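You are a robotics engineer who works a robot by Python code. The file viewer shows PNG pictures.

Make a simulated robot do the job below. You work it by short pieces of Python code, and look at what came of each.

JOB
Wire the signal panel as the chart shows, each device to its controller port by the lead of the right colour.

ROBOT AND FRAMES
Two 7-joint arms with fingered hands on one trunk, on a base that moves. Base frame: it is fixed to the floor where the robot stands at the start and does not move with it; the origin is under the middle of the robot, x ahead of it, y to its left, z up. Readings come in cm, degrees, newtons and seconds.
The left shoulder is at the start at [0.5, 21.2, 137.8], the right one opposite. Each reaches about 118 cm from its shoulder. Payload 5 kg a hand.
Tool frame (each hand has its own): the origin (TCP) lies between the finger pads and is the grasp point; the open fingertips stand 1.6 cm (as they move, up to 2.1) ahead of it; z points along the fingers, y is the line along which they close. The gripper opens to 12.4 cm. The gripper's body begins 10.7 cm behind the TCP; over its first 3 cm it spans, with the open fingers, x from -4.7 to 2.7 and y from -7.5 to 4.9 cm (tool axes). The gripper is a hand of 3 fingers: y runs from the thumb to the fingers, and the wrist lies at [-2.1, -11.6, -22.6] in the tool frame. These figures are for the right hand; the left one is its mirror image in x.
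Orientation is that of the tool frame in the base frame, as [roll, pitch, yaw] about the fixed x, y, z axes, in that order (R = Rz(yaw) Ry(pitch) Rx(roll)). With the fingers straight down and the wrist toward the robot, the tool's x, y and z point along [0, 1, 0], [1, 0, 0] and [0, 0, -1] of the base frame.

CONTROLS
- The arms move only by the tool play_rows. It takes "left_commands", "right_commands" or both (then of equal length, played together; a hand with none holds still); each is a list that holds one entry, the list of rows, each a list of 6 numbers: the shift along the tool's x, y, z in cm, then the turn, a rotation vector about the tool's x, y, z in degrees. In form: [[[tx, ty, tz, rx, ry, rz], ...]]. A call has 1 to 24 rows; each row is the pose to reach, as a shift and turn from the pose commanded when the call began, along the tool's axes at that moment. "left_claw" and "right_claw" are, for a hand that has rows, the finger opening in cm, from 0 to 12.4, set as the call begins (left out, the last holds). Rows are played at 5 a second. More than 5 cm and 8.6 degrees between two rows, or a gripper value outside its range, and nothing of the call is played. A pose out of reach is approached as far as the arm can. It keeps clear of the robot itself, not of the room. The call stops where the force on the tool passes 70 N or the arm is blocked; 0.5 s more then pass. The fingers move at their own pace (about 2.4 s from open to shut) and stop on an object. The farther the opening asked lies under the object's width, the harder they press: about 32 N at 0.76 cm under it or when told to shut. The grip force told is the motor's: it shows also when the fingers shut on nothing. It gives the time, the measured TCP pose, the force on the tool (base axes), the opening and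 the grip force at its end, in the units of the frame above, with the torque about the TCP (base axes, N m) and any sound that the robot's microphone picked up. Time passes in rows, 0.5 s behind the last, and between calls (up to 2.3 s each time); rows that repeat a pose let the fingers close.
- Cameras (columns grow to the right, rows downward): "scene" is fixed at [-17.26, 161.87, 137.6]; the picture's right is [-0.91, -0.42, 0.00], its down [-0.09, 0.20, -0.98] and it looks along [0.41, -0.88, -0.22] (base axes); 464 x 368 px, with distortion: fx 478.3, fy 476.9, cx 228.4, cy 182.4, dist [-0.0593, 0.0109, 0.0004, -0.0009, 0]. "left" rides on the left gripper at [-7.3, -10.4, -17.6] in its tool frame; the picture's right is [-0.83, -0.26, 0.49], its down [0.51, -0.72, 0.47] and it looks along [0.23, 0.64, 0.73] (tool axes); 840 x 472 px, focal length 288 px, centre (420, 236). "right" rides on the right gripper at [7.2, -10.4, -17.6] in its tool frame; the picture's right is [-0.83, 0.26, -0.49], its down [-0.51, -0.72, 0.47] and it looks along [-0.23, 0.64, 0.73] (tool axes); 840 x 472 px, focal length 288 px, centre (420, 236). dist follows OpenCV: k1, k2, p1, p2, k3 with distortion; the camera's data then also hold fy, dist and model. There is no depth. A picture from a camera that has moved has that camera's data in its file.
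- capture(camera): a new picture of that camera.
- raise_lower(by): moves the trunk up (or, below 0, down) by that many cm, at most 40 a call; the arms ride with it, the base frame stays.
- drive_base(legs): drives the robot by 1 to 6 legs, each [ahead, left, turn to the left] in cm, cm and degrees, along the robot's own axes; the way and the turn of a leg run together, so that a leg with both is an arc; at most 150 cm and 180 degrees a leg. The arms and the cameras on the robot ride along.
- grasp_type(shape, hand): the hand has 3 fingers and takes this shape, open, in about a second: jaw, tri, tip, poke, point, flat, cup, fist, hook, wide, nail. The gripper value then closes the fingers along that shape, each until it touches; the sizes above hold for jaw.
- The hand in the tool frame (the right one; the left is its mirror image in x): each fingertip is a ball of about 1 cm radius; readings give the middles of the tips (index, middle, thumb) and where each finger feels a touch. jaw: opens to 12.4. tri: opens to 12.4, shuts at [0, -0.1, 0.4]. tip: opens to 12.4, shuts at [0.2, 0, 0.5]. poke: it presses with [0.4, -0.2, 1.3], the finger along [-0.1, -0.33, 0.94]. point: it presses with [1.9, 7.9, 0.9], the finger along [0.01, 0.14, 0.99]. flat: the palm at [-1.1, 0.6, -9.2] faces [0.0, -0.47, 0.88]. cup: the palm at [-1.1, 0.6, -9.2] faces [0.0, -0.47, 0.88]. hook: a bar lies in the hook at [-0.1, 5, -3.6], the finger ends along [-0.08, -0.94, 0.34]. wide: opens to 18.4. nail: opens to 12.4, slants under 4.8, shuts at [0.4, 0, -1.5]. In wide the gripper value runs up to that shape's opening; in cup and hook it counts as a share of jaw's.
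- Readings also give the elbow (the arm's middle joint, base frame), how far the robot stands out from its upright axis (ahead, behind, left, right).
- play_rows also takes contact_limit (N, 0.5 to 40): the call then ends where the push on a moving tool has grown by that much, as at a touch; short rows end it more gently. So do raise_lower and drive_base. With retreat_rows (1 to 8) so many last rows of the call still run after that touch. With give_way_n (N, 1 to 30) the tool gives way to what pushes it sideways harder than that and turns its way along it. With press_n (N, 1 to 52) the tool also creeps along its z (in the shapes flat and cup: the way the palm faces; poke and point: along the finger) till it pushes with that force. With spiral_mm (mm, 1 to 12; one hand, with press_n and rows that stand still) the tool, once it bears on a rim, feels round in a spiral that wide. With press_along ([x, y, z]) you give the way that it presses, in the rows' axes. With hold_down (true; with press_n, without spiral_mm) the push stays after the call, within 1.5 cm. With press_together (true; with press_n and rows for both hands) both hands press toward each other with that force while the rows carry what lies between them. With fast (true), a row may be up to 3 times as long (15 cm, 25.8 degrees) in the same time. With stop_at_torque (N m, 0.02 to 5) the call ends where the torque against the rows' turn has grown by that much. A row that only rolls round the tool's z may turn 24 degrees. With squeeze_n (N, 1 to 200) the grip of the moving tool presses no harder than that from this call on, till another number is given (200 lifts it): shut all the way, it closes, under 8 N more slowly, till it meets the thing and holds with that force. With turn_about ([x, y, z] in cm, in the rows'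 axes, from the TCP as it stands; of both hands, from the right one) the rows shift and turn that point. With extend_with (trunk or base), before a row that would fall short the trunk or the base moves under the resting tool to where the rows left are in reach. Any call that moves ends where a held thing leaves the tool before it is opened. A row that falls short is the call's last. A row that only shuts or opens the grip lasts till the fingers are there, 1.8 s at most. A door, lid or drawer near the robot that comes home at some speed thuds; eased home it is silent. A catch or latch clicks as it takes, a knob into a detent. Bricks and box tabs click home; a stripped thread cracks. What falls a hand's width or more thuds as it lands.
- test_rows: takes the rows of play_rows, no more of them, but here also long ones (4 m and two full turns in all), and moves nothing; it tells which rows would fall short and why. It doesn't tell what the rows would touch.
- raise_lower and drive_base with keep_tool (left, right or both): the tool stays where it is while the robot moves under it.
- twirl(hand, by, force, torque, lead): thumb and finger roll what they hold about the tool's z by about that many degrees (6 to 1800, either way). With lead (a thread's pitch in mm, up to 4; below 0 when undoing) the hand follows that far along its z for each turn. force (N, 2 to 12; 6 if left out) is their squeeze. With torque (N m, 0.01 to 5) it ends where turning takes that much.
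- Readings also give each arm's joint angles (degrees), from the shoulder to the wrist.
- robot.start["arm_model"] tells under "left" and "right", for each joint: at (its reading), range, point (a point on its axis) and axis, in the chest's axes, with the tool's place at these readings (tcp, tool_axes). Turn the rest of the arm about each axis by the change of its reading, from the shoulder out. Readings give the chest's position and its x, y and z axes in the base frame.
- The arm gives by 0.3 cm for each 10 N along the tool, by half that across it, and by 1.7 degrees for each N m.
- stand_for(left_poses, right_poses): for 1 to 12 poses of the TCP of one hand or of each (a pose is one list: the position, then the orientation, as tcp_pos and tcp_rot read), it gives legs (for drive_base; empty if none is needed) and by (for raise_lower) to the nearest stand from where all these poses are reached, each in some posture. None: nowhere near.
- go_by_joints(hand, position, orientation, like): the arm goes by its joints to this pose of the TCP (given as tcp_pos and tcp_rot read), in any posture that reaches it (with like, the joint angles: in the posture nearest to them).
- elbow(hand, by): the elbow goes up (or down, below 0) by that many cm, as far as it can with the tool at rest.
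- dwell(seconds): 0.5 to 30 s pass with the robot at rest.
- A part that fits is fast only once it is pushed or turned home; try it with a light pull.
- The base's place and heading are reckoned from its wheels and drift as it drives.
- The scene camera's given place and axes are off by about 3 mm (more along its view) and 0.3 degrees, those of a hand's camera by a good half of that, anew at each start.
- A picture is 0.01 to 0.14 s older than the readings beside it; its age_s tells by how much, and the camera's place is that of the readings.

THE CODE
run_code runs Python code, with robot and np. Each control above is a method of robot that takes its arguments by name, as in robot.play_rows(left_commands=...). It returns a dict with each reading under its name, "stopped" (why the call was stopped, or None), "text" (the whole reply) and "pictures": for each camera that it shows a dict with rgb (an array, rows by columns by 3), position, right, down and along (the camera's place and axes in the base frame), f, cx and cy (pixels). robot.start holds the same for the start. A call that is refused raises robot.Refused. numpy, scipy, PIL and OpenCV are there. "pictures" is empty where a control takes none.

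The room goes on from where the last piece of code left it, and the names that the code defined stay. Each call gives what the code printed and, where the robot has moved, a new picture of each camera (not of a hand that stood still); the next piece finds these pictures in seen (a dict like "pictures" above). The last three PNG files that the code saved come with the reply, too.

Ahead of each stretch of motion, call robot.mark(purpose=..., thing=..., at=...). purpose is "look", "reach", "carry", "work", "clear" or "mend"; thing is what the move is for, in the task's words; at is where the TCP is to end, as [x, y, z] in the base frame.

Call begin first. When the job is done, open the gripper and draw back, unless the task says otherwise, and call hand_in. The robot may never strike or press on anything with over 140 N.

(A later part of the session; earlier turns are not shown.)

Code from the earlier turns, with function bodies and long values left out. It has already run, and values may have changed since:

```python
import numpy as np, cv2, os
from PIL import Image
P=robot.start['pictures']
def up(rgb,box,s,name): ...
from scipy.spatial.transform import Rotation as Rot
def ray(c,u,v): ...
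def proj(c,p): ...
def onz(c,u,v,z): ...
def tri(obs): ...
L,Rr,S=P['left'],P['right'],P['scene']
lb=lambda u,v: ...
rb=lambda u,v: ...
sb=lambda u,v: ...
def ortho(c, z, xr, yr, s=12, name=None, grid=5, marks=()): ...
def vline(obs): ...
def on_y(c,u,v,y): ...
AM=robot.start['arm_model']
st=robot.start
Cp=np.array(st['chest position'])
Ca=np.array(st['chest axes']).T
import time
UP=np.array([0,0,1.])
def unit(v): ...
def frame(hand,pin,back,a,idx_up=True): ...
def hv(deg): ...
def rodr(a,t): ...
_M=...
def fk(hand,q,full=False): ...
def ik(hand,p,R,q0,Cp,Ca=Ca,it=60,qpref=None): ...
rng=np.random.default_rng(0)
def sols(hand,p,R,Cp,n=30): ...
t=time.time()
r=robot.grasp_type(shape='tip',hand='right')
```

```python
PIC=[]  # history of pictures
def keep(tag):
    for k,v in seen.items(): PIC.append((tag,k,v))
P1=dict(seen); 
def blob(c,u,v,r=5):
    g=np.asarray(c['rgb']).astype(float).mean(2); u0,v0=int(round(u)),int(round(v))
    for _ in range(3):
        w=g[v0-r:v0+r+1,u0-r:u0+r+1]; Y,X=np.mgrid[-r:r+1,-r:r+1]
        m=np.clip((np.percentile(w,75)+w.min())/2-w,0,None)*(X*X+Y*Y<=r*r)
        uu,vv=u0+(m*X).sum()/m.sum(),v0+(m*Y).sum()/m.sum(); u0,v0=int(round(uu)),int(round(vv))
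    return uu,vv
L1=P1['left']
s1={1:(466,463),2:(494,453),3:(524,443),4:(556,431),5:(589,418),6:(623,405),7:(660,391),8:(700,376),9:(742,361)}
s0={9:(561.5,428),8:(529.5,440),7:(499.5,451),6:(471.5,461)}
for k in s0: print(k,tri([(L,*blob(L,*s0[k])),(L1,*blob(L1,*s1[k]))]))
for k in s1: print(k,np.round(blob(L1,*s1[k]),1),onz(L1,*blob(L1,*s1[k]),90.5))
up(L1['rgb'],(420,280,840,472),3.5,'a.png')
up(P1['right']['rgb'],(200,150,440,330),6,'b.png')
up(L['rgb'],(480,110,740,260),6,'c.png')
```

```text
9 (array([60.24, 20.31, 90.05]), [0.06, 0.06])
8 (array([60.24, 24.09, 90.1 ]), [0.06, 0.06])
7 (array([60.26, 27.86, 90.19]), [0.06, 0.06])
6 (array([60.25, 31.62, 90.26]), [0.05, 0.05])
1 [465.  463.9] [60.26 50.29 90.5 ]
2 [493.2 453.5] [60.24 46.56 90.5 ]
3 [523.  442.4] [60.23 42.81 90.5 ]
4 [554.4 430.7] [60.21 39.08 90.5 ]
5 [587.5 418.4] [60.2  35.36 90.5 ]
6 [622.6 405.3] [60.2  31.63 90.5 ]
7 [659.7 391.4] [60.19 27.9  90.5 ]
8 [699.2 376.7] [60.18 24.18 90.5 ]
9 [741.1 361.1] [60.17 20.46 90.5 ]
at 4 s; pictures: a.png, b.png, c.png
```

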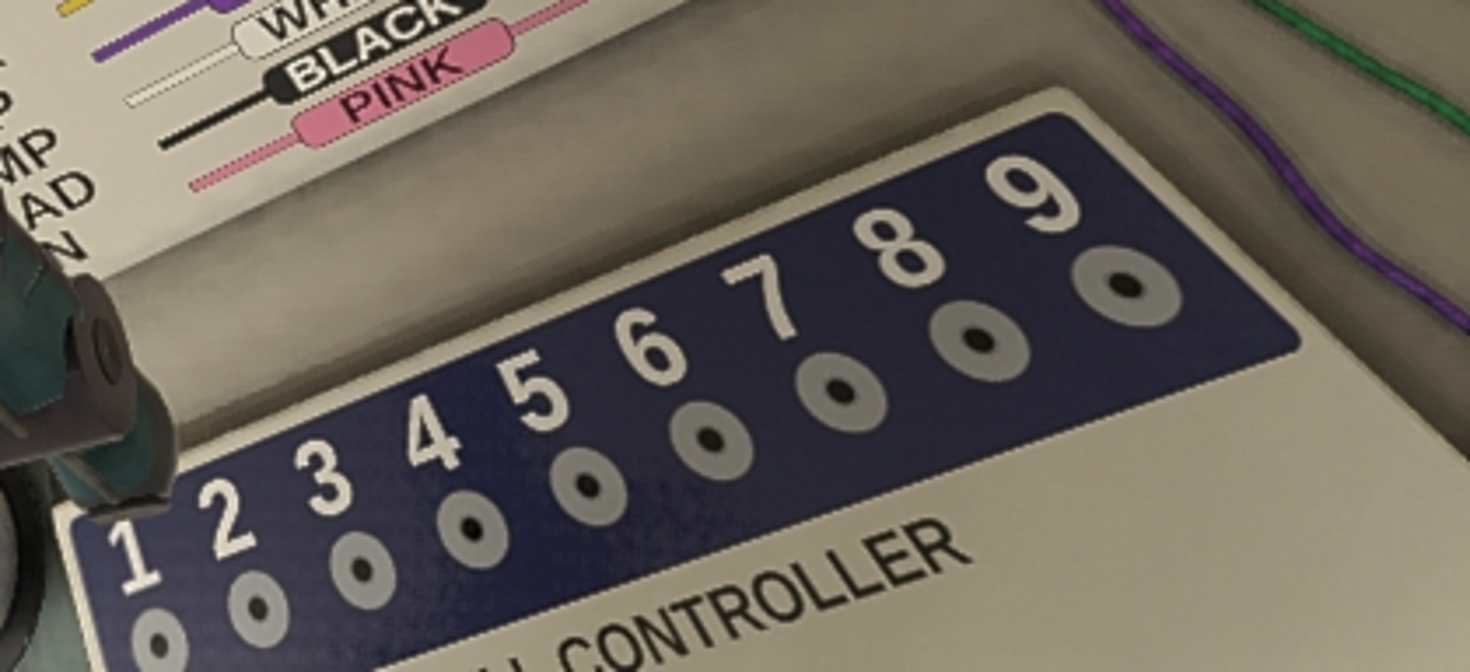

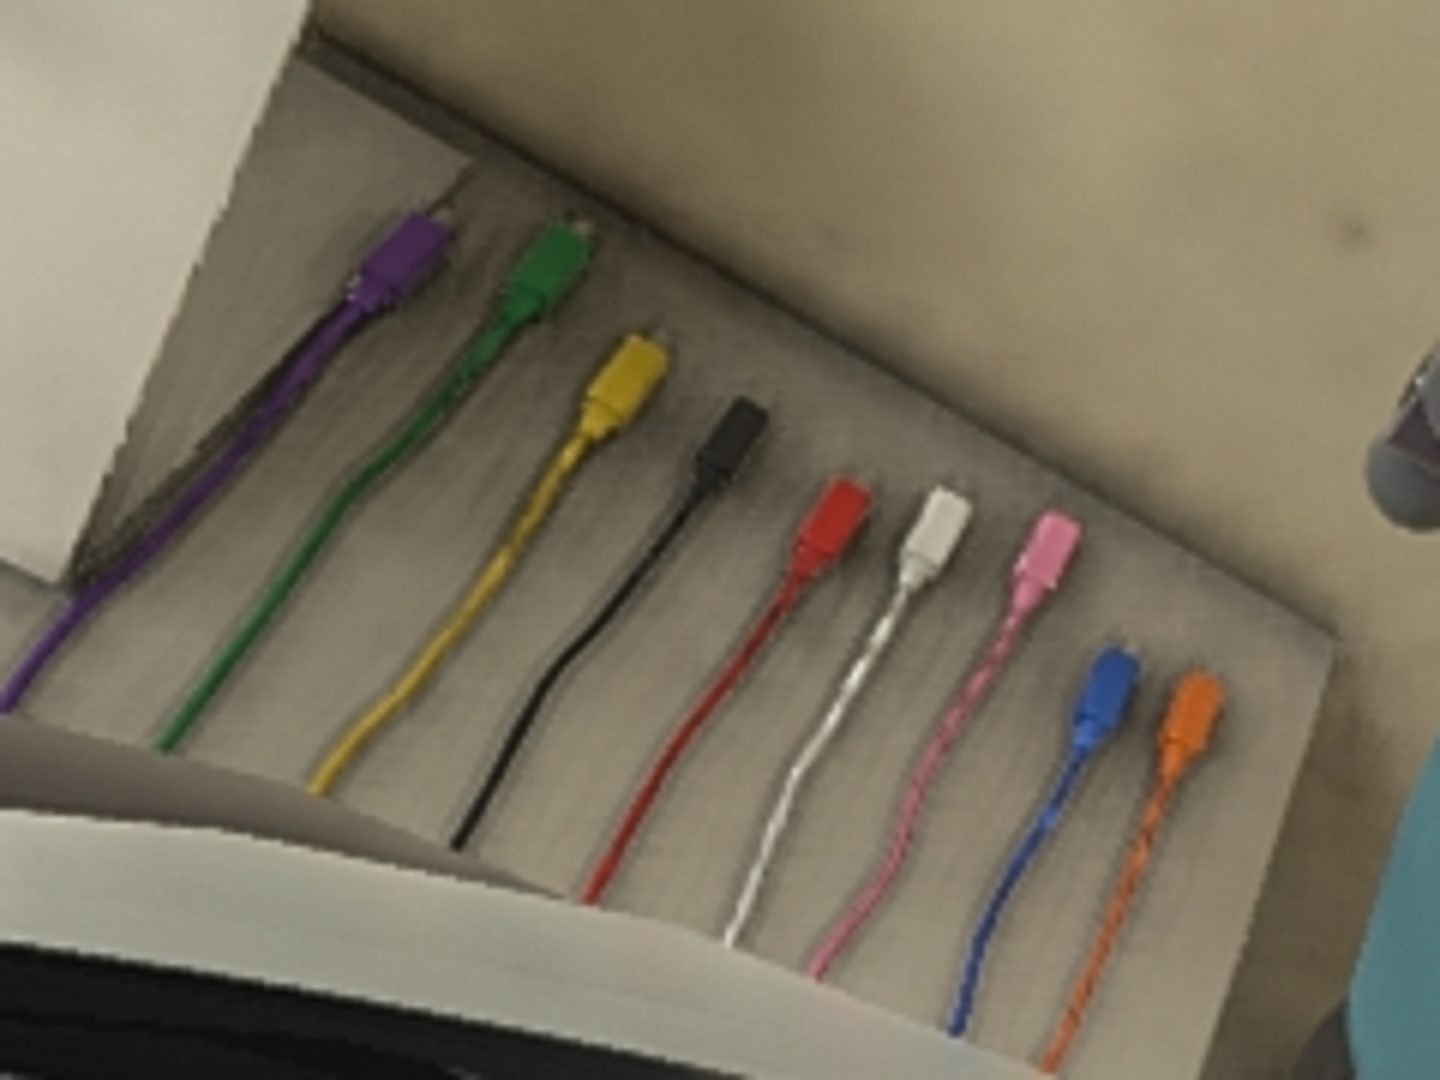

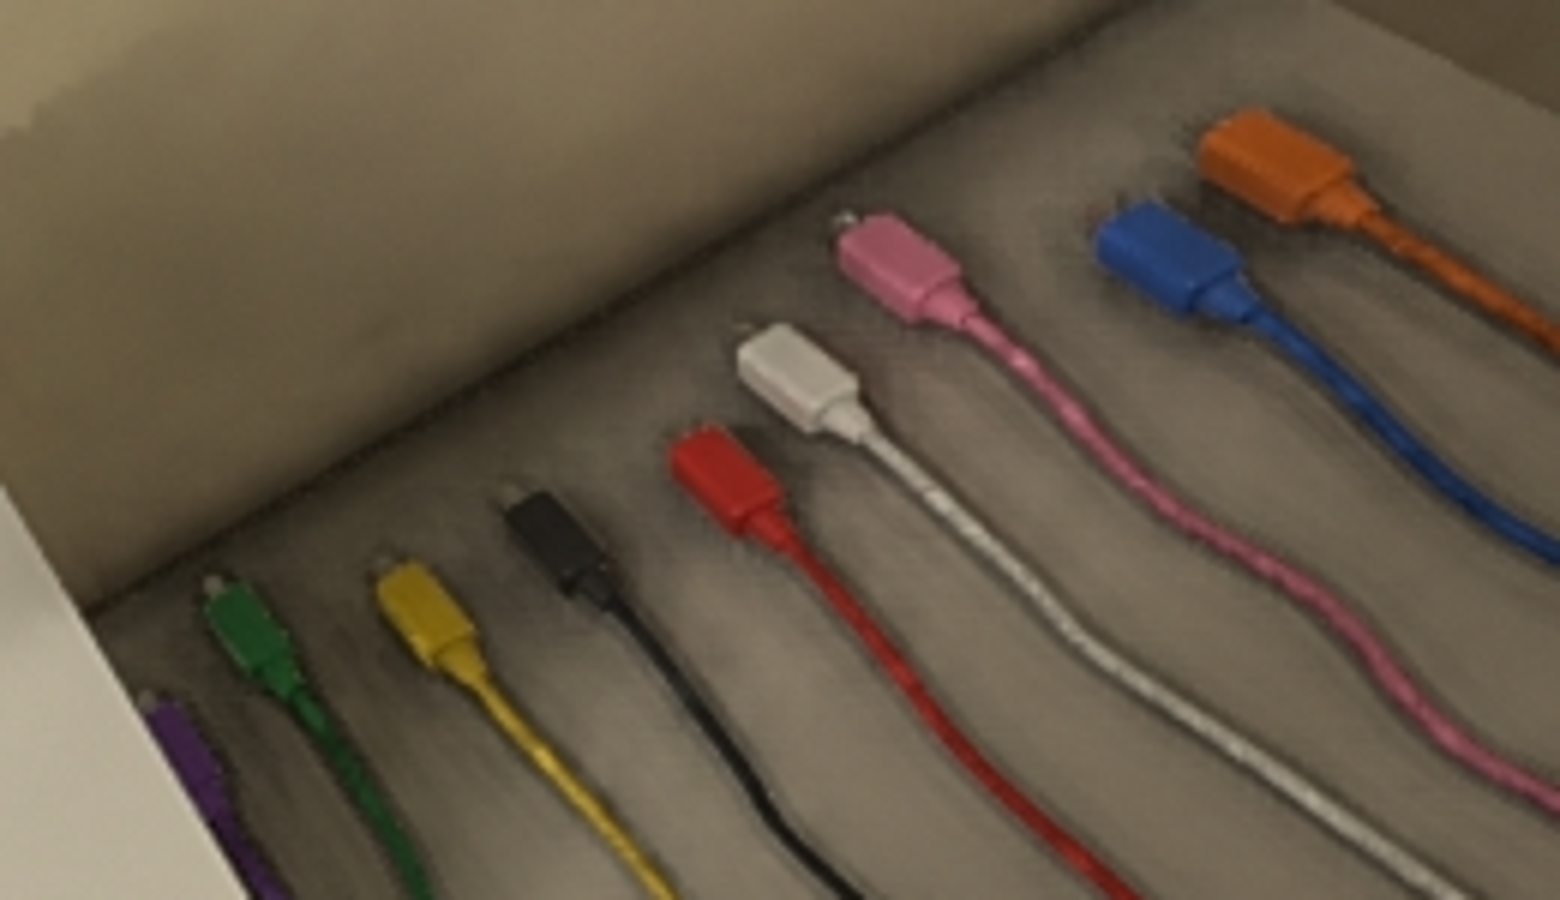

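```python
from scipy.spatial.transform import Slerp
from scipy.interpolate import CubicSpline, PchipInterpolator
keep('start2')
ST=r
def pose(h,s=None):
    s=s or ST; return np.array(s[h+'_tcp_pos'],float),Rot.from_euler('xyz',s[h+'_tcp_rot'],degrees=True).as_matrix()
def ang(A,B): return np.degrees(Rot.from_matrix(A.T@B).magnitude())
def dense(way,blend=3.0,N=60):
    """way: list of (p,R); polyline with rounded corners, sampled densely"""
    Ps=[];Rs=[]
    for (p0,R0),(p1,R1) in zip(way[:-1],way[1:]):
        c=max(np.linalg.norm(np.array(p1)-p0)/0.1,ang(R0,R1)/0.2,1); n=int(np.ceil(c))
        t=np.arange(n)/n; Ps+=list(np.array(p0)+np.outer(t,np.array(p1)-p0)); Rs+=list(Slerp([0,1],Rot.from_matrix([R0,R1]))(t).as_matrix())
    Ps.append(np.array(way[-1][0],float)); Rs.append(way[-1][1]); Ps=np.array(Ps); Rs=np.array(Rs)
    k=int(blend/0.1); n=len(Ps); P2=Ps.copy(); R2=Rs.copy()
    if k>0 and len(way)>2:
        for i in range(n):
            w=min(k,i,n-1-i)
            if w>0:
                P2[i]=Ps[i-w:i+w+1].mean(0); U,_,V=np.linalg.svd(Rs[i-w:i+w+1].mean(0)); R2[i]=U@V
    return P2,R2
def sample(way,step=4.0,dstep=7.5,n=None,blend=3.0,ease=True):
    Ps,Rs=dense(way,blend)
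    dp=np.linalg.norm(np.diff(Ps,axis=0),axis=1); da=np.degrees((Rot.from_matrix(Rs[:-1]).inv()*Rot.from_matrix(Rs[1:])).magnitude())
    c=np.r_[0,np.cumsum(np.maximum(dp/step,da/dstep)+1e-9)]
    m=max(int(np.ceil(c[-1]+(1 if ease and c[-1]>1.5 else 0))),1)
    if n is not None: m=max(m,n)
    w=np.ones(m)
    if ease and m>2: w[0]=w[-1]=0.5
    t=np.cumsum(w)/w.sum()*c[-1]
    out=[]
    for x in t:
        i=min(int(np.searchsorted(c,x-1e-9)),len(c)-1)
        f=0 if i==0 else np.clip((x-c[i-1])/(c[i]-c[i-1]),0,1)
        out.append((Ps[i-1]*(1-f)+Ps[i]*f if i else Ps[0],Rs[i]))
    return out
def torows(base,poses):
    p0,R0=base
    return [[float(x) for x in np.r_[R0.T@(np.array(p)-p0),np.degrees(Rot.from_matrix(R0.T@R).as_rotvec())]] for p,R in poses]
def simq(h,poses,q=None,show=3):
    q=np.array(ST[h+'_joint angles'] if q is None else q); C=np.array(ST['chest position']); A=np.array(ST['chest axes']).T
    for i,(p,R) in enumerate(poses):
        q,ok=ik(h,p,R,q,C,A)
        if not ok or i%show==0 or i==len(poses)-1:
            pts=fk(h,q,True)[2]; print(i,ok,np.round(q),'elbow',np.round(C+A@pts[3]),'wrist',np.round(C+A@pts[5]))
    return q
# hand camera in the tool frame, from the start data
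CAM={}
for h in ('left','right'):
    p,R=pose(h); c=P1[h]
    CAM[h]=dict(position=R.T@(c['position']-p),right=R.T@c['right'],down=R.T@c['down'],along=R.T@c['along']); print(h,CAM[h])
def camat(h,p,R):
    c=CAM[h]; return dict(position=p+R@c['position'],right=R@c['right'],down=R@c['down'],along=R@c['along'],f=288.2,cx=420,cy=236)
RLn=frame('left',(-1,0,0),UP,50)
wayL=[pose('left'),(np.array([42,13.7,97.]),RLn)]
wayL=[pose('left'),(np.array([47,30,110.]),Slerp([0,1],Rot.from_matrix([pose('left')[1],RLn]))(0.65).as_matrix()),(np.array([42,13.7,95.]),RLn)]
pl=sample(wayL); print(len(pl)); simq('left',pl)
for i,(p,R) in enumerate(pl):
    c=camat('left',p,R); print(i,p,np.round(proj(c,[[44.5,50.3,90.5],[44.5,35.3,90.5],[44.5,20.4,90.5],[42,13.7,87.3],[42,-15,87.3]])).tolist())
RRf=frame('right',(1,0,0),UP,45)
pr=sample([pose('right'),(np.array([70,-14,105.]),RRf)]); print(len(pr)); simq('right',pr)
```

```text
left {'position': array([ -7.31, -10.33, -17.48]), 'right': array([-0.83, -0.26,  0.49]), 'down': array([ 0.51, -0.72,  0.47]), 'along': array([0.23, 0.64, 0.73])}
right {'position': array([  7.11, -10.25, -17.56]), 'right': array([-0.83,  0.26, -0.49]), 'down': array([-0.51, -0.72,  0.47]), 'along': array([-0.23,  0.64,  0.73])}
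16
0 True [ 55.  45. -37. 113.  45. -91.  41.] elbow [ 29.  71. 116.] wrist [ 57.  43. 136.]
3 True [ 51.  47. -33. 116.  64. -87.  29.] elbow [ 26.  73. 115.] wrist [ 55.  46. 135.]
6 True [ 47.  47. -31. 116.  82. -87.  18.] elbow [ 25.  73. 114.] wrist [ 55.  46. 133.]
9 True [ 44.  43. -33. 115.  95. -90.   7.] elbow [ 25.  70. 110.] wrist [ 55.  43. 128.]
12 True [ 42.  32. -40. 105.  97. -92.  -5.] elbow [ 27.  63. 105.] wrist [ 59.  34. 117.]
15 True [ 41.  22. -47.  93.  99. -96. -17.] elbow [ 28.  55. 102.] wrist [ 61.  25. 108.]
0 [ 68.39  39.91 112.93] [[528.0, 671.0], [704.0, 619.0], [926.0, 553.0], [1054.0, 554.0], [1783.0, 353.0]]
1 [ 65.91  38.76 112.59] [[514.0, 625.0], [657.0, 543.0], [812.0, 453.0], [895.0, 440.0], [1240.0, 244.0]]
2 [ 63.44  37.61 112.25] [[497.0, 591.0], [616.0, 490.0], [730.0, 392.0], [789.0, 373.0], [990.0, 200.0]]
3 [ 60.96  36.46 111.91] [[479.0, 567.0], [579.0, 453.0], [667.0, 352.0], [713.0, 332.0], [845.0, 178.0]]
4 [ 58.48  35.32 111.57] [[460.0, 551.0], [545.0, 427.0], [615.0, 326.0], [652.0, 305.0], [744.0, 166.0]]
5 [ 56.    34.17 111.23] [[440.0, 544.0], [514.0, 410.0], [571.0, 308.0], [601.0, 287.0], [669.0, 159.0]]
6 [ 53.53  33.02 110.89] [[420.0, 544.0], [485.0, 400.0], [532.0, 298.0], [558.0, 276.0], [609.0, 156.0]]
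7 [ 51.05  31.88 110.55] [[399.0, 552.0], [457.0, 397.0], [496.0, 292.0], [519.0, 269.0], [559.0, 155.0]]
8 [ 48.59  30.7  110.18] [[377.0, 570.0], [429.0, 399.0], [462.0, 290.0], [484.0, 267.0], [514.0, 156.0]]
9 [ 46.69  28.7  108.78] [[357.0, 623.0], [405.0, 417.0], [434.0, 296.0], [454.0, 271.0], [477.0, 158.0]]
10 [ 45.77  25.98 106.3 ] [[345.0, 727.0], [391.0, 451.0], [415.0, 309.0], [435.0, 279.0], [451.0, 159.0]]
11 [ 44.93  23.25 103.79] [[341.0, 895.0], [382.0, 499.0], [400.0, 325.0], [420.0, 289.0], [428.0, 161.0]]
12 [ 44.09  20.52 101.28] [[358.0, 1206.0], [381.0, 566.0], [389.0, 345.0], [406.0, 301.0], [406.0, 162.0]]
13 [43.26 17.79 98.77] [[441.0, 1967.0], [393.0, 666.0], [382.0, 371.0], [396.0, 316.0], [385.0, 163.0]]
14 [42.42 15.06 96.26] [[1116.0, 6544.0], [433.0, 830.0], [382.0, 404.0], [391.0, 333.0], [364.0, 164.0]]
15 [42.  13.7 95. ] [[-3939.0, -25744.0], [475.0, 958.0], [387.0, 425.0], [391.0, 344.0], [354.0, 165.0]]
15
0 True [  53.  -23.   28.  120.  -27. -113.  -35.] elbow [ 35.  14. 109.] wrist [ 52. -11. 141.]
3 True [  45.  -23.   27.  123.  -24. -102.  -15.] elbow [ 31.  14. 105.] wrist [ 50. -10. 136.]
6 True [ 38. -23.  24. 124. -25. -89.   7.] elbow [ 26.  14. 101.] wrist [ 49.  -9. 131.]
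9 True [ 31. -23.  20. 123. -32. -79.  32.] elbow [22. 14. 98.] wrist [ 49.  -6. 126.]
12 True [ 27. -23.  17. 119. -42. -72.  60.] elbow [19. 15. 97.] wrist [ 51.  -4. 121.]
14 True [ 26. -23.  16. 116. -48. -71.  74.] elbow [18. 15. 97.] wrist [ 53.  -2. 119.]
at 4 s; pictures: none, as the robot has not moved
```

```python
handpoly=np.array([(0,225),(75,240),(200,190),(330,150),(365,160),(425,230),(430,300),(470,390),(475,430),(430,430),(360,380),(290,330),(240,390),(130,472),(0,472)],np.float32)
pts=np.array([[x,y,90.5] for x in (43.5,48) for y in np.linspace(19,52,8)])
S01=Slerp([0,1],Rot.from_matrix([pose('left')[1],RLn]))
best=[]
for f in np.arange(0.1,1.01,0.1):
  R=S01(f).as_matrix()
  for x in range(36,62,3):
    for y in range(20,56,3):
      for z in (104,107,110,113,116):
        p=np.array([x,y,z],float); uv=proj(camat('left',p,R),pts)
        ok=(uv[:,0]>8).all() and (uv[:,0]<832).all() and (uv[:,1]>8).all() and (uv[:,1]<464).all() and all(cv2.pointPolygonTest(handpoly,(float(a),float(b)),True)<-3 for a,b in uv)
        if ok: best.append((np.linalg.norm(p-pose('left')[0])+np.linalg.norm(p-[42,13.7,95]),round(f,1),p))
best.sort(key=lambda x:x[0]); print(np.linalg.norm(pose('left')[0]-[42,13.7,95]))
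for b in best[:12]: print(b)
for f in (0.3,0.5,0.7,0.9): print([b for b in best if b[1]==f][:2])
```

```text
42.52287972374401
(np.float64(49.01416071824296), np.float64(0.8), array([ 60.,  44., 110.]))
(np.float64(49.160749339717526), np.float64(0.8), array([ 60.,  44., 107.]))
(np.float64(49.160749339717526), np.float64(0.9), array([ 60.,  44., 107.]))
(np.float64(49.827503136821306), np.float64(0.7), array([ 60.,  44., 113.]))
(np.float64(50.083326693446004), np.float64(0.8), array([ 60.,  44., 104.]))
(np.float64(50.083326693446004), np.float64(0.9), array([ 60.,  44., 104.]))
(np.float64(50.946862872469154), np.float64(0.7), array([ 57.,  44., 104.]))
(np.float64(50.946862872469154), np.float64(0.8), array([ 57.,  44., 104.]))
(np.float64(52.75286321001119), np.float64(0.5), array([ 60.,  47., 110.]))
(np.float64(52.75286321001119), np.float64(0.6), array([ 60.,  47., 110.]))
(np.float64(52.75286321001119), np.float64(0.7), array([ 60.,  47., 110.]))
(np.float64(52.75286321001119), np.float64(0.8), array([ 60.,  47., 110.]))
[(np.float64(54.93117793715355), np.float64(0.3), array([ 57.,  47., 113.])), (np.float64(56.63590056875547), np.float64(0.3), array([ 57.,  47., 116.]))]
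[(np.float64(52.75286321001119), np.float64(0.5), array([ 60.,  47., 110.])), (np.float64(53.545288876793904), np.float64(0.5), array([ 60.,  47., 113.]))]
[(np.float64(49.827503136821306), np.float64(0.7), array([ 60.,  44., 113.])), (np.float64(50.946862872469154), np.float64(0.7), array([ 57.,  44., 104.]))]
[(np.float64(49.160749339717526), np.float64(0.9), array([ 60.,  44., 107.])), (np.float64(50.083326693446004), np.float64(0.9), array([ 60.,  44., 104.]))]
at 4 s; pictures: none, as the robot has not moved
```

```python
CMD={h:pose(h) for h in ('left','right')}
def brief(r,hands=('left','right')):
    print('t',r['time_s'],'stopped:',r['stopped'])
    for h in hands:
        print(h,'p',r[h+'_tcp_pos'],'rot',r[h+'_tcp_rot'],'F',r[h+'_wrist_force'],'w',r[h+'_gripper_width'],'g',r[h+'_finger_force'],'q',r[h+'_joint angles'],'elb',r[h+'_elbow'])
    known=('time_s','left_tcp','right_tcp','left_wrist_force','right_wrist_force','left_torque','right_torque','left_gripper','right_gripper','left_finger_force','right_finger_force','left_shape','right_shape','left_fingertips','right_fingertips','left_joint','right_joint','left_elbow','right_elbow','trunk travel','robot x','stands out','chest ')
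    for l in r['text'].split('\n'):
        if not l.startswith(known): print('  |',l)
def play(left=None,right=None,lc=None,rc=None,test=False,quiet=False,**kw):
    global ST
    n=max(len(left or []),len(right or [])); a={}
    for h,ps,c in (('left',left,lc),('right',right,rc)):
        if ps:
            ps=list(ps)+[ps[-1]]*(n-len(ps)); a[h+'_commands']=[torows(CMD[h],ps)]
            if c is not None and not test: a[h+'_claw']=c
    if test:
        t=robot.test_rows(**a); print(t['text']); return t
    r=robot.play_rows(**a,**kw); ST=r
    for h,ps in (('left',left),('right',right)):
        if ps:
            m=pose(h); e=(np.linalg.norm(m[0]-ps[-1][0]),ang(m[1],ps[-1][1]))
            if r['stopped'] or 'press_n' in kw or e[0]>0.3 or e[1]>1.0: CMD[h]=m
            else: CMD[h]=(np.array(ps[-1][0],float),ps[-1][1])
            if not quiet: print(h,'err',m[0]-ps[-1][0],round(e[1],2))
    if not quiet: brief(r,[h for h,ps in (('left',left),('right',right)) if ps])
    return r
def path(h,way,**k): return sample([CMD[h]]+[(np.array(p,float),R) for p,R in way],**k)
pr=path('right',[((70,-14,105),RRf)])
pl=path('left',[((57,44,108),S01(0.75).as_matrix())],n=len(pr))
print(len(pl),len(pr))
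t=play(pl,pr,test=True)
```

```text
15 15
every row is in reach
left fingertips at the last pose, as now bent (base frame): [[59.4, 37.4, 106.9], [61.3, 45.5, 111.7], [54.2, 50.5, 108.9]]
right fingertips at the last pose, as now bent (base frame): [[70.1, -21.3, 104.7], [65.0, -13.8, 108.1], [70.0, -7.0, 104.8]]
at 6 s; pictures: scene
```

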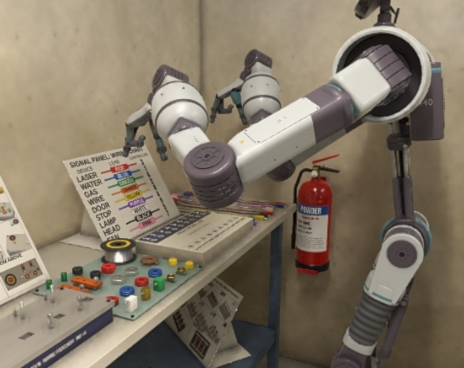

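```python
robot.mark(purpose='reach',thing='purple lead',at=[42,13.7,88])
r=play(pl,pr,lc=2.6,rc=2.6); print(r['left_fingertips'],r['right_fingertips'],r['chest position'])
```

```text
left err [ 0.04 -0.01 -0.01] 0.15
right err [-0.07 -0.22 -0.11] 0.5
t 10.6 stopped: None
left p [57.04, 43.99, 107.99] rot [-170.1, 38.1, 28.0] F [0.3, -0.3, 0.2] w 2.33 g 0.0 q [51.2, 45.2, -32.6, 88.1, 104.2, -102.1, -17.9] elb [27.33, 71.69, 114.75]
right p [69.93, -14.22, 104.89] rot [-179.8, -44.8, 0.3] F [0.6, 0.3, -0.1] w 2.3 g 0.0 q [23.7, -10.6, 7.0, 115.8, -42.2, -80.2, 83.2] elb [17.27, 4.94, 93.86]
  | left joints allow a turn about the tool's z of: [60.0, -200.0]
  | right joints allow a turn about the tool's z of: [80.0, -140.0]
[[-0.2, 2.29, 0.6], [1.28, -0.45, -5.57], [-0.04, -2.41, 0.47]] [[0.15, 2.31, 0.42], [-1.27, -0.45, -5.68], [-0.07, -2.37, 0.42]] [-1.38, 18.07, 138.07]
at 11 s; pictures: scene, right, left
```

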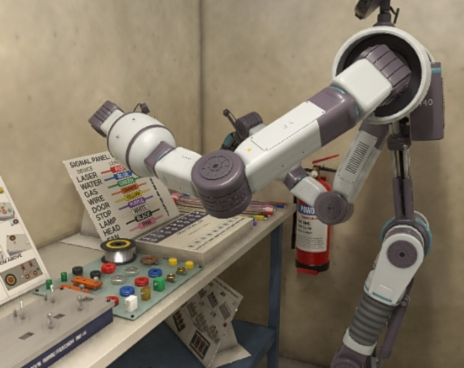

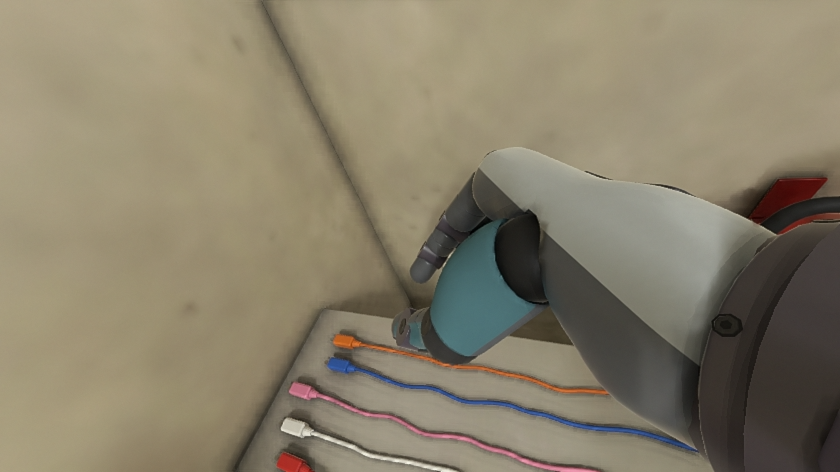

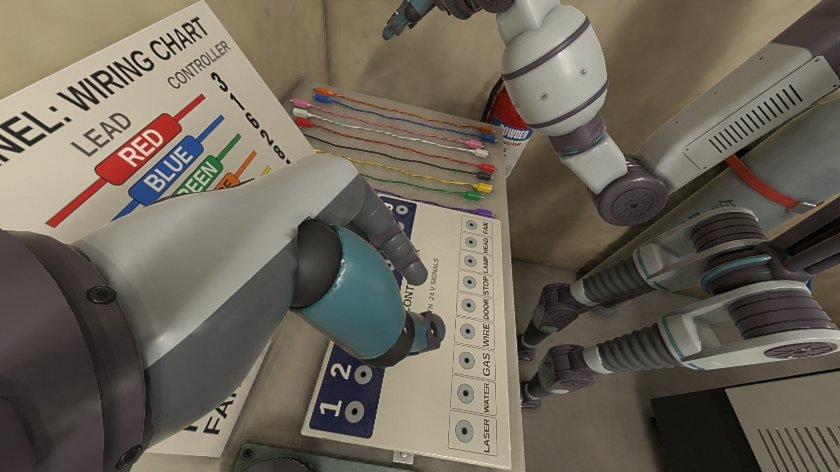

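```python
keep('via'); P2=dict(seen); L2=P2['left']
ortho(L2,90.4,(38,68),(14,56),30,'a.png')
ortho(L2,87.3,(34,95),(-22,22),18,'b.png')
dv={'LASER':(464,431),'WATER':(466,393),'GAS':(467,360),'WIRE':(468,331),'DOOR':(469,305),'STOP':(470,282),'LAMP':(470,261),'HEAD':(471,242),'FAN':(471,225)}
for k in dv: print(k,np.round(blob(L2,*dv[k],r=4),1),onz(L2,*blob(L2,*dv[k],r=4),90.4))
for k,uv in {1:(355,412),2:(364,375),9:(401,210)}.items(): print(k,tri([(L2,*blob(L2,*uv,r=4)),(L1,*blob(L1,*s1[k]))]))
up(L2['rgb'],(340,0,700,260),4,'c.png')
```

```text
LASER [464.  430.6] [47.95 50.42 90.4 ]
WATER [465.3 392.9] [47.95 46.68 90.4 ]
GAS [466.4 359.9] [47.95 42.94 90.4 ]
WIRE [467.4 330.7] [47.94 39.19 90.4 ]
DOOR [468.3 304.8] [47.94 35.46 90.4 ]
STOP [469.1 281.6] [47.94 31.73 90.4 ]
LAMP [469.8 260.7] [47.93 28.   90.4 ]
HEAD [470.5 241.6] [47.93 24.26 90.4 ]
FAN [471.1 224.4] [47.93 20.54 90.4 ]
1 (array([60.26, 50.38, 90.29]), [0.0, 0.0])
2 (array([60.25, 46.63, 90.29]), [0.0, 0.0])
9 (array([60.19, 20.4 , 90.3 ]), [0.02, 0.02])
at 11 s; pictures: a.png, b.png, c.png
```

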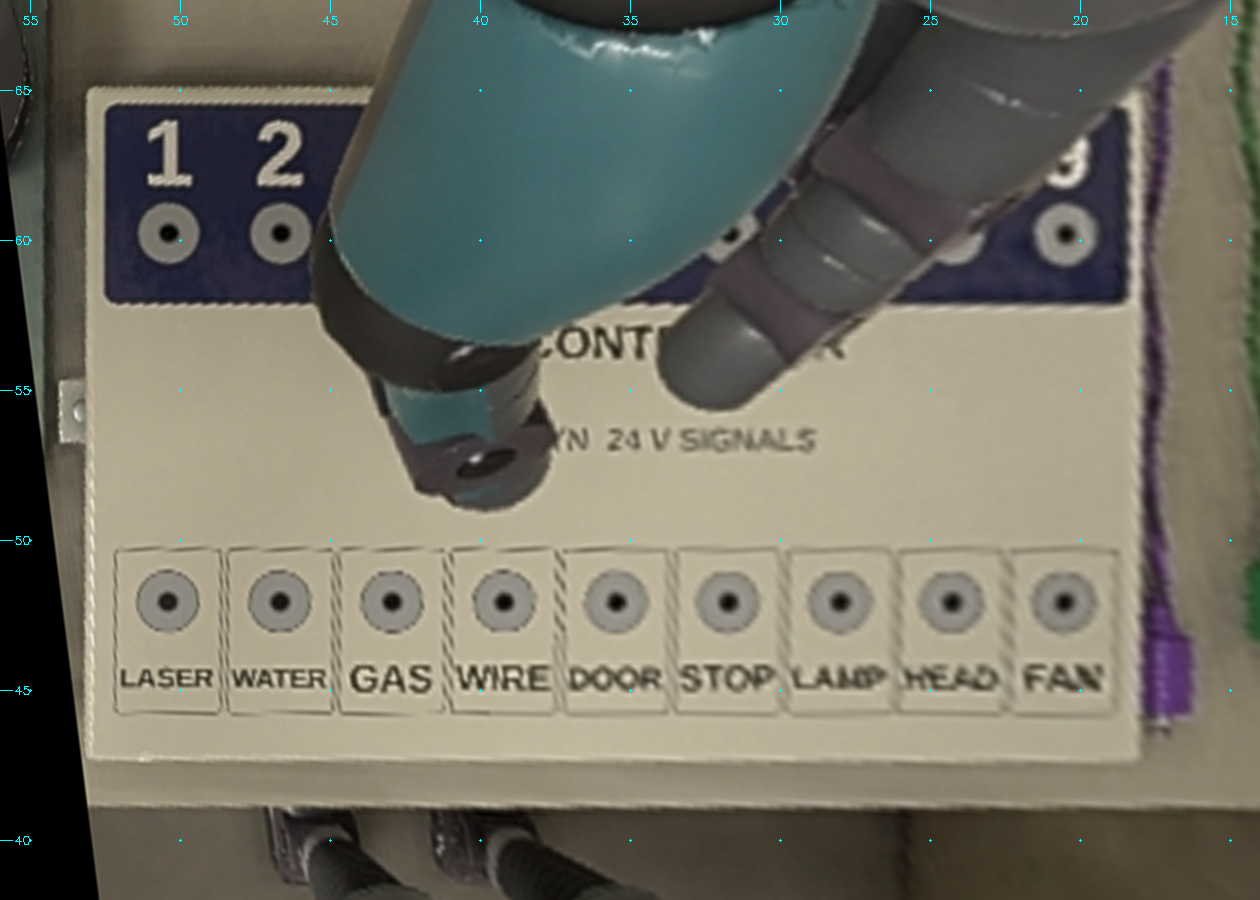

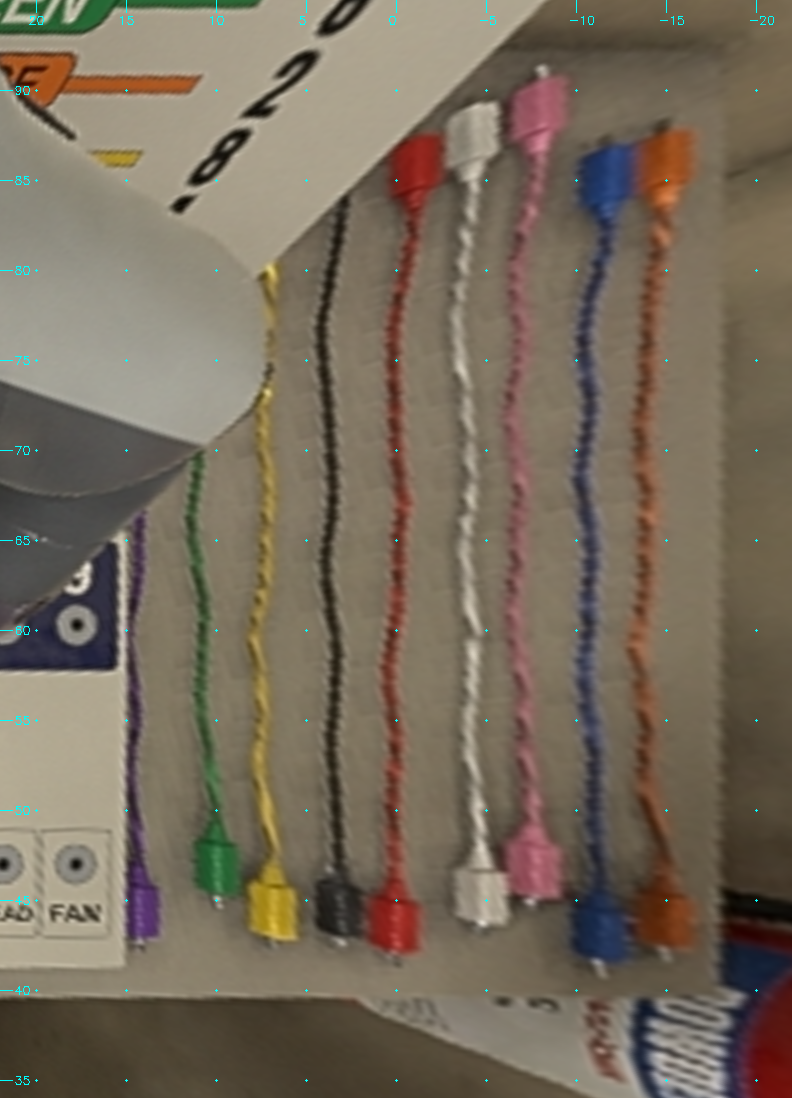

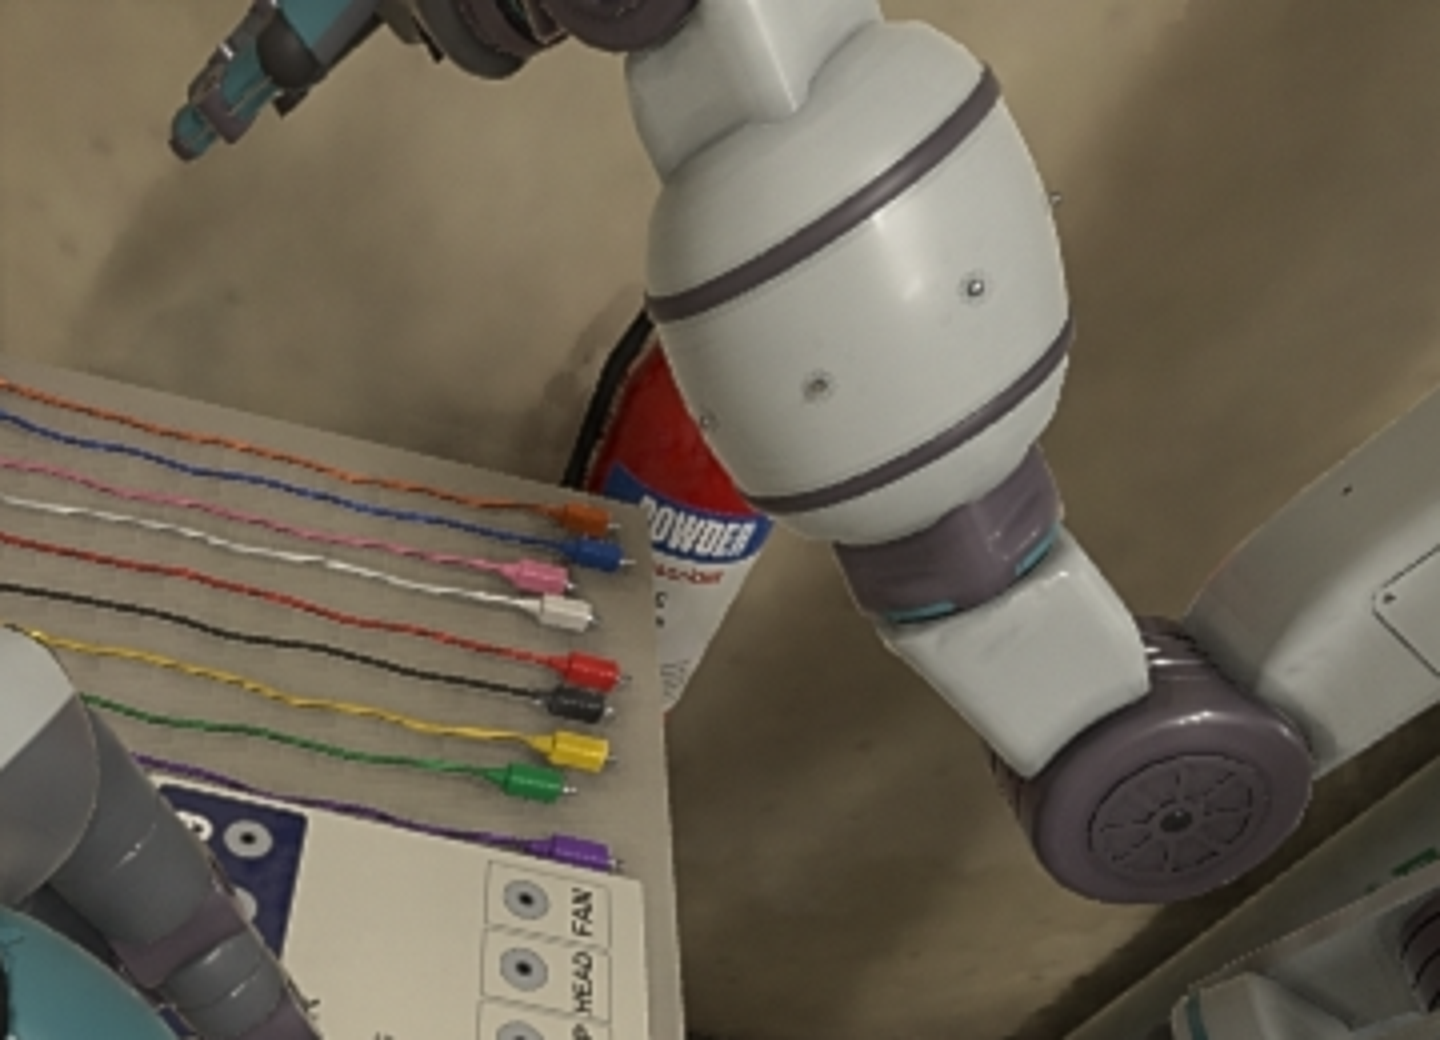

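```python
R2=P2['right']
def overlay(c,pts,box,s,name,cols=None):
    im=Image.fromarray(np.asarray(c['rgb']).astype(np.uint8)).crop(box); im=np.array(im.resize((int(im.width*s),int(im.height*s)),Image.BICUBIC))
    if len(pts):
      for i,uv in enumerate(proj(c,np.array(pts))):
        q=((uv-np.array(box[:2]))+0.5)*s-0.5
        if np.all(np.abs(q)<1e4): cv2.drawMarker(im,(int(round(q[0])),int(round(q[1]))),(255,0,255) if cols is None else cols[i],cv2.MARKER_CROSS,9,1)
    if name: Image.fromarray(im).save(name)
    return im
p,R=pose('right'); tips=[p+R@np.array(t) for t in ST['right_fingertips']]+[p]
overlay(L2,tips,(370,0,520,70),10,'a.png')
overlay(R2,tips,(380,160,560,380),5,'b.png')
p,R=pose('left',robot.start); 
p1=np.array([69.63,40.48,113.1]); R1=Rot.from_euler('xyz',[179.9,0,89.8],degrees=True).as_matrix()
g=[p1+R1@np.array([0,y,z]) for y in range(-8,9,2) for z in range(-16,3,2)]
overlay(P1['scene'],g,(115,85,185,165),14,'c.png')
```

```text
at 11 s; pictures: a.png, b.png, c.png
```

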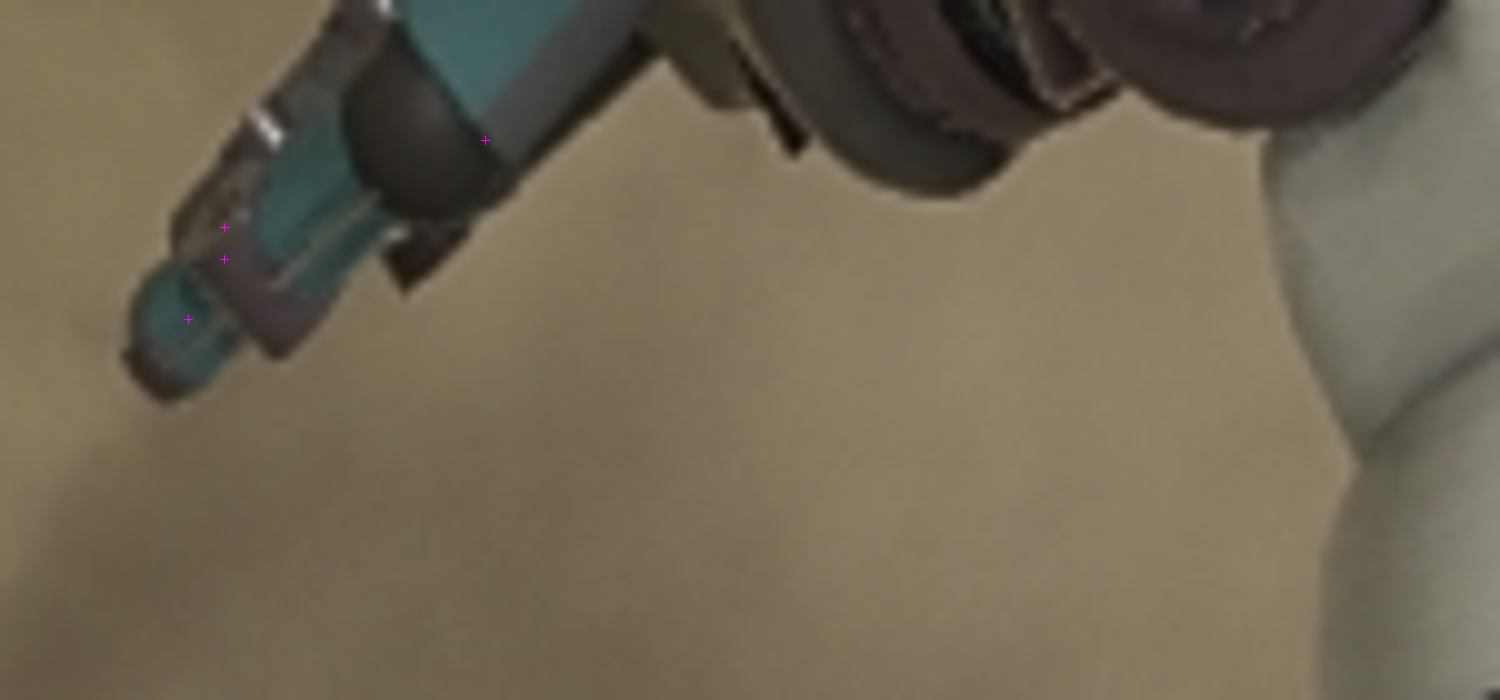

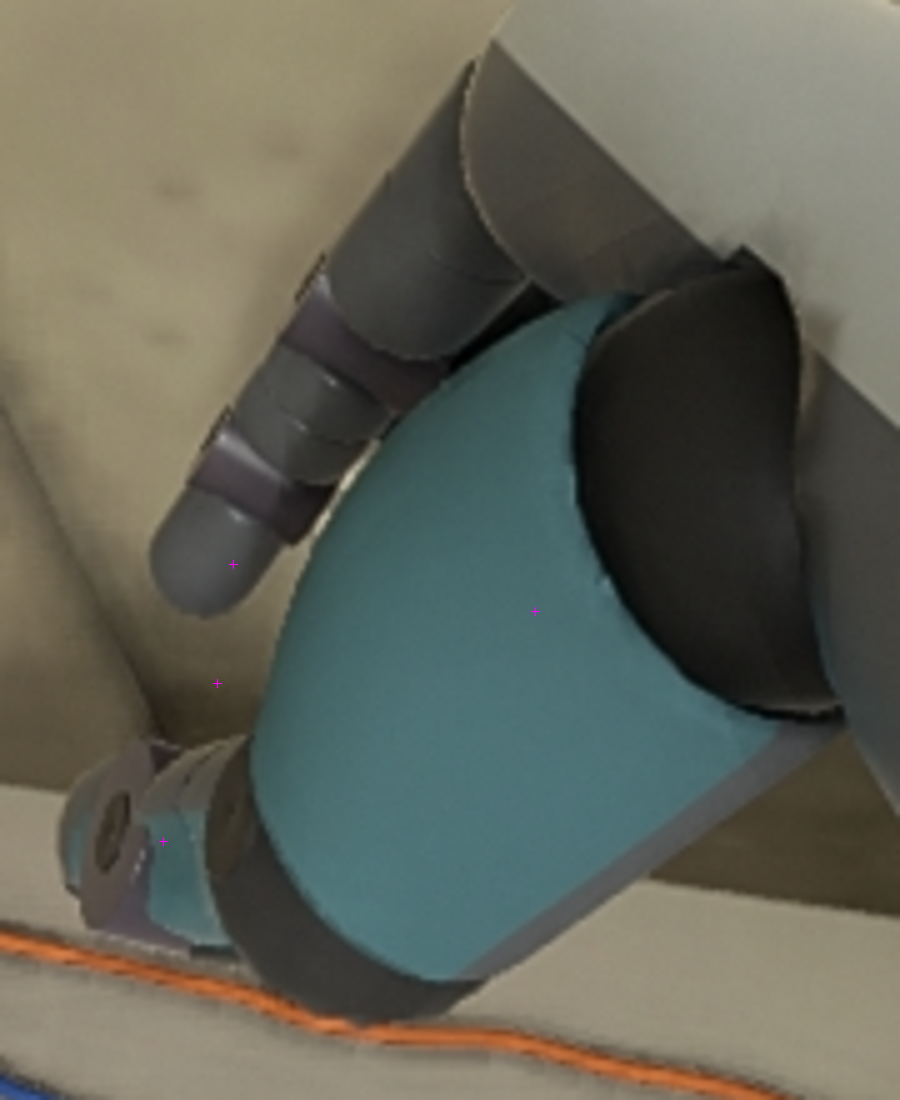

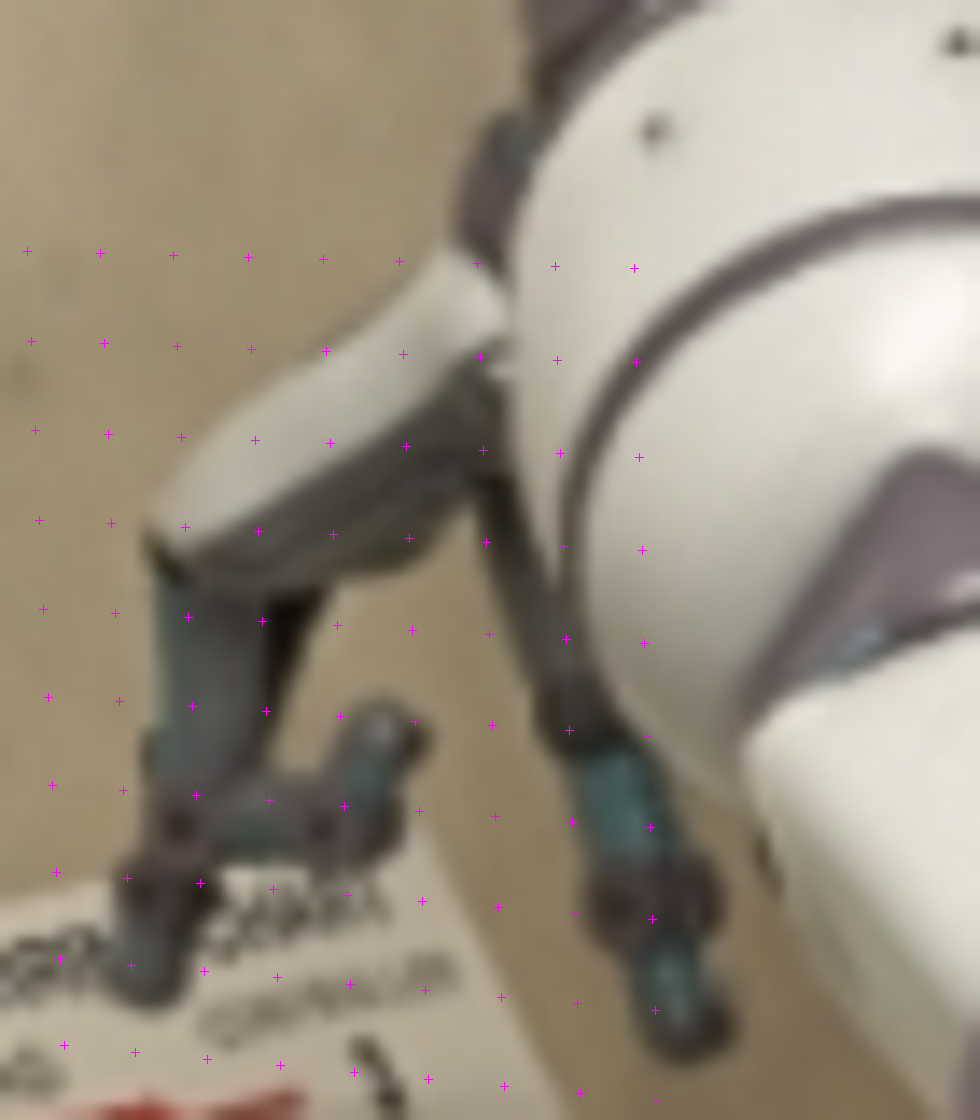

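```python
def chest(): return np.array(ST['chest position']),np.array(ST['chest axes']).T
def sweep(h,p,R,q0,show=True,step=4):
    C,A=chest(); q,ok=ik(h,p,R,q0,C,A); out=[]
    if not ok: print('no ik'); return []
    rg=_M[h]['rg']
    for sg in (-1,1):
        qq=q.copy(); last=None; seq=[]
        for k in range(45):
            T,Ax,pts,axs=fk(h,qq,True); J=np.vstack([np.cross(axs,T-pts).T,30*axs.T]); n=np.linalg.svd(J)[2][-1]
            if last is None: n=n*sg*np.sign(n[2])
            elif n@last<0: n=-n
            last=n; q2=qq+n*step*2
            if (q2<rg[:,0]).any() or (q2>rg[:,1]).any(): break
            qq,ok=ik(h,p,R,q2,C,A)
            if not ok: break
            seq.append(qq)
        out=(seq[::-1]+[q]) if sg<0 else out+seq
    res=[(qq,C+A@fk(h,qq,True)[2][3]) for qq in out]
    if show:
        for qq,E in res[::3]: print(np.round(qq),np.round(E))
    return res
def jpath(h,q0,q1,n=8):
    C,A=chest()
    for t in np.linspace(0,1,n):
        q=np.array(q0)*(1-t)+np.array(q1)*t; T,Ax,pts,_=fk(h,q,True); print(np.round(C+A@T,1),'z',np.round((A@Ax)[:,2],2),'wrist',np.round(C+A@pts[5]),'elb',np.round(C+A@pts[3]))
Rp=frame('left',Rot.from_euler('z',-15,degrees=True).apply([-1,0,0]),UP,45)
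print('pick'); a=sweep('left',(44.3,13.7,88),Rp,ST['left_joint angles'])
print('insert'); b=sweep('left',(47.9,31.7,92),frame('left',-UP,hv(90),45),[70,30,-90,90,120,-70,-140])
print('pick orange'); b=sweep('left',(44,-15,88),frame('left',(-1,0,0),UP,45),[70,0,-90,70,120,-70,-40])
```

```text
pick
[  94.   14. -132.   80.  162.  -62.  -66.] [ 47.  48. 132.]
[  86.   19. -119.   80.  147.  -66.  -57.] [ 46.  52. 127.]
[  77.   23. -105.   80.  134.  -73.  -49.] [ 43.  54. 122.]
[ 68.  24. -89.  80. 122. -80. -43.] [ 40.  55. 116.]
[ 58.  23. -74.  80. 110. -89. -39.] [ 37.  54. 110.]
[ 48.  19. -58.  80.  99. -99. -36.] [ 33.  51. 104.]
[  41.   12.  -44.   80.   87. -110.  -35.] [ 29.  47. 100.]
insert
[  89.   51. -114.   98.  140.  -70. -171.] [ 33.  74. 131.]
[  76.   53.  -97.   98.  131.  -76. -165.] [ 30.  75. 126.]
[  64.   53.  -80.   98.  124.  -83. -160.] [ 28.  75. 121.]
[  52.   50.  -63.   98.  117.  -90. -156.] [ 25.  74. 115.]
[  41.   45.  -46.   98.  109.  -99. -152.] [ 23.  71. 109.]
[  32.   36.  -31.   98.  101. -110. -149.] [ 20.  66. 103.]
pick orange
[  84.   -6. -120.   63.  160.  -51.  -46.] [ 46.  31. 125.]
[  78.   -3. -108.   63.  143.  -55.  -37.] [ 45.  33. 121.]
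[ 70.  -1. -95.  63. 126. -60. -30.] [ 43.  35. 116.]
[ 62.  -1. -81.  63. 111. -68. -26.] [ 40.  34. 111.]
[ 54.  -4. -67.  63.  96. -77. -24.] [ 36.  33. 106.]
[ 46.  -8. -53.  63.  81. -86. -24.] [ 32.  30. 103.]
[ 40. -14. -39.  63.  67. -95. -26.] [ 28.  25. 101.]
[  35.  -21.  -26.   63.   51. -103.  -31.] [ 24.  20. 100.]
at 11 s; pictures: none, as the robot has not moved
```

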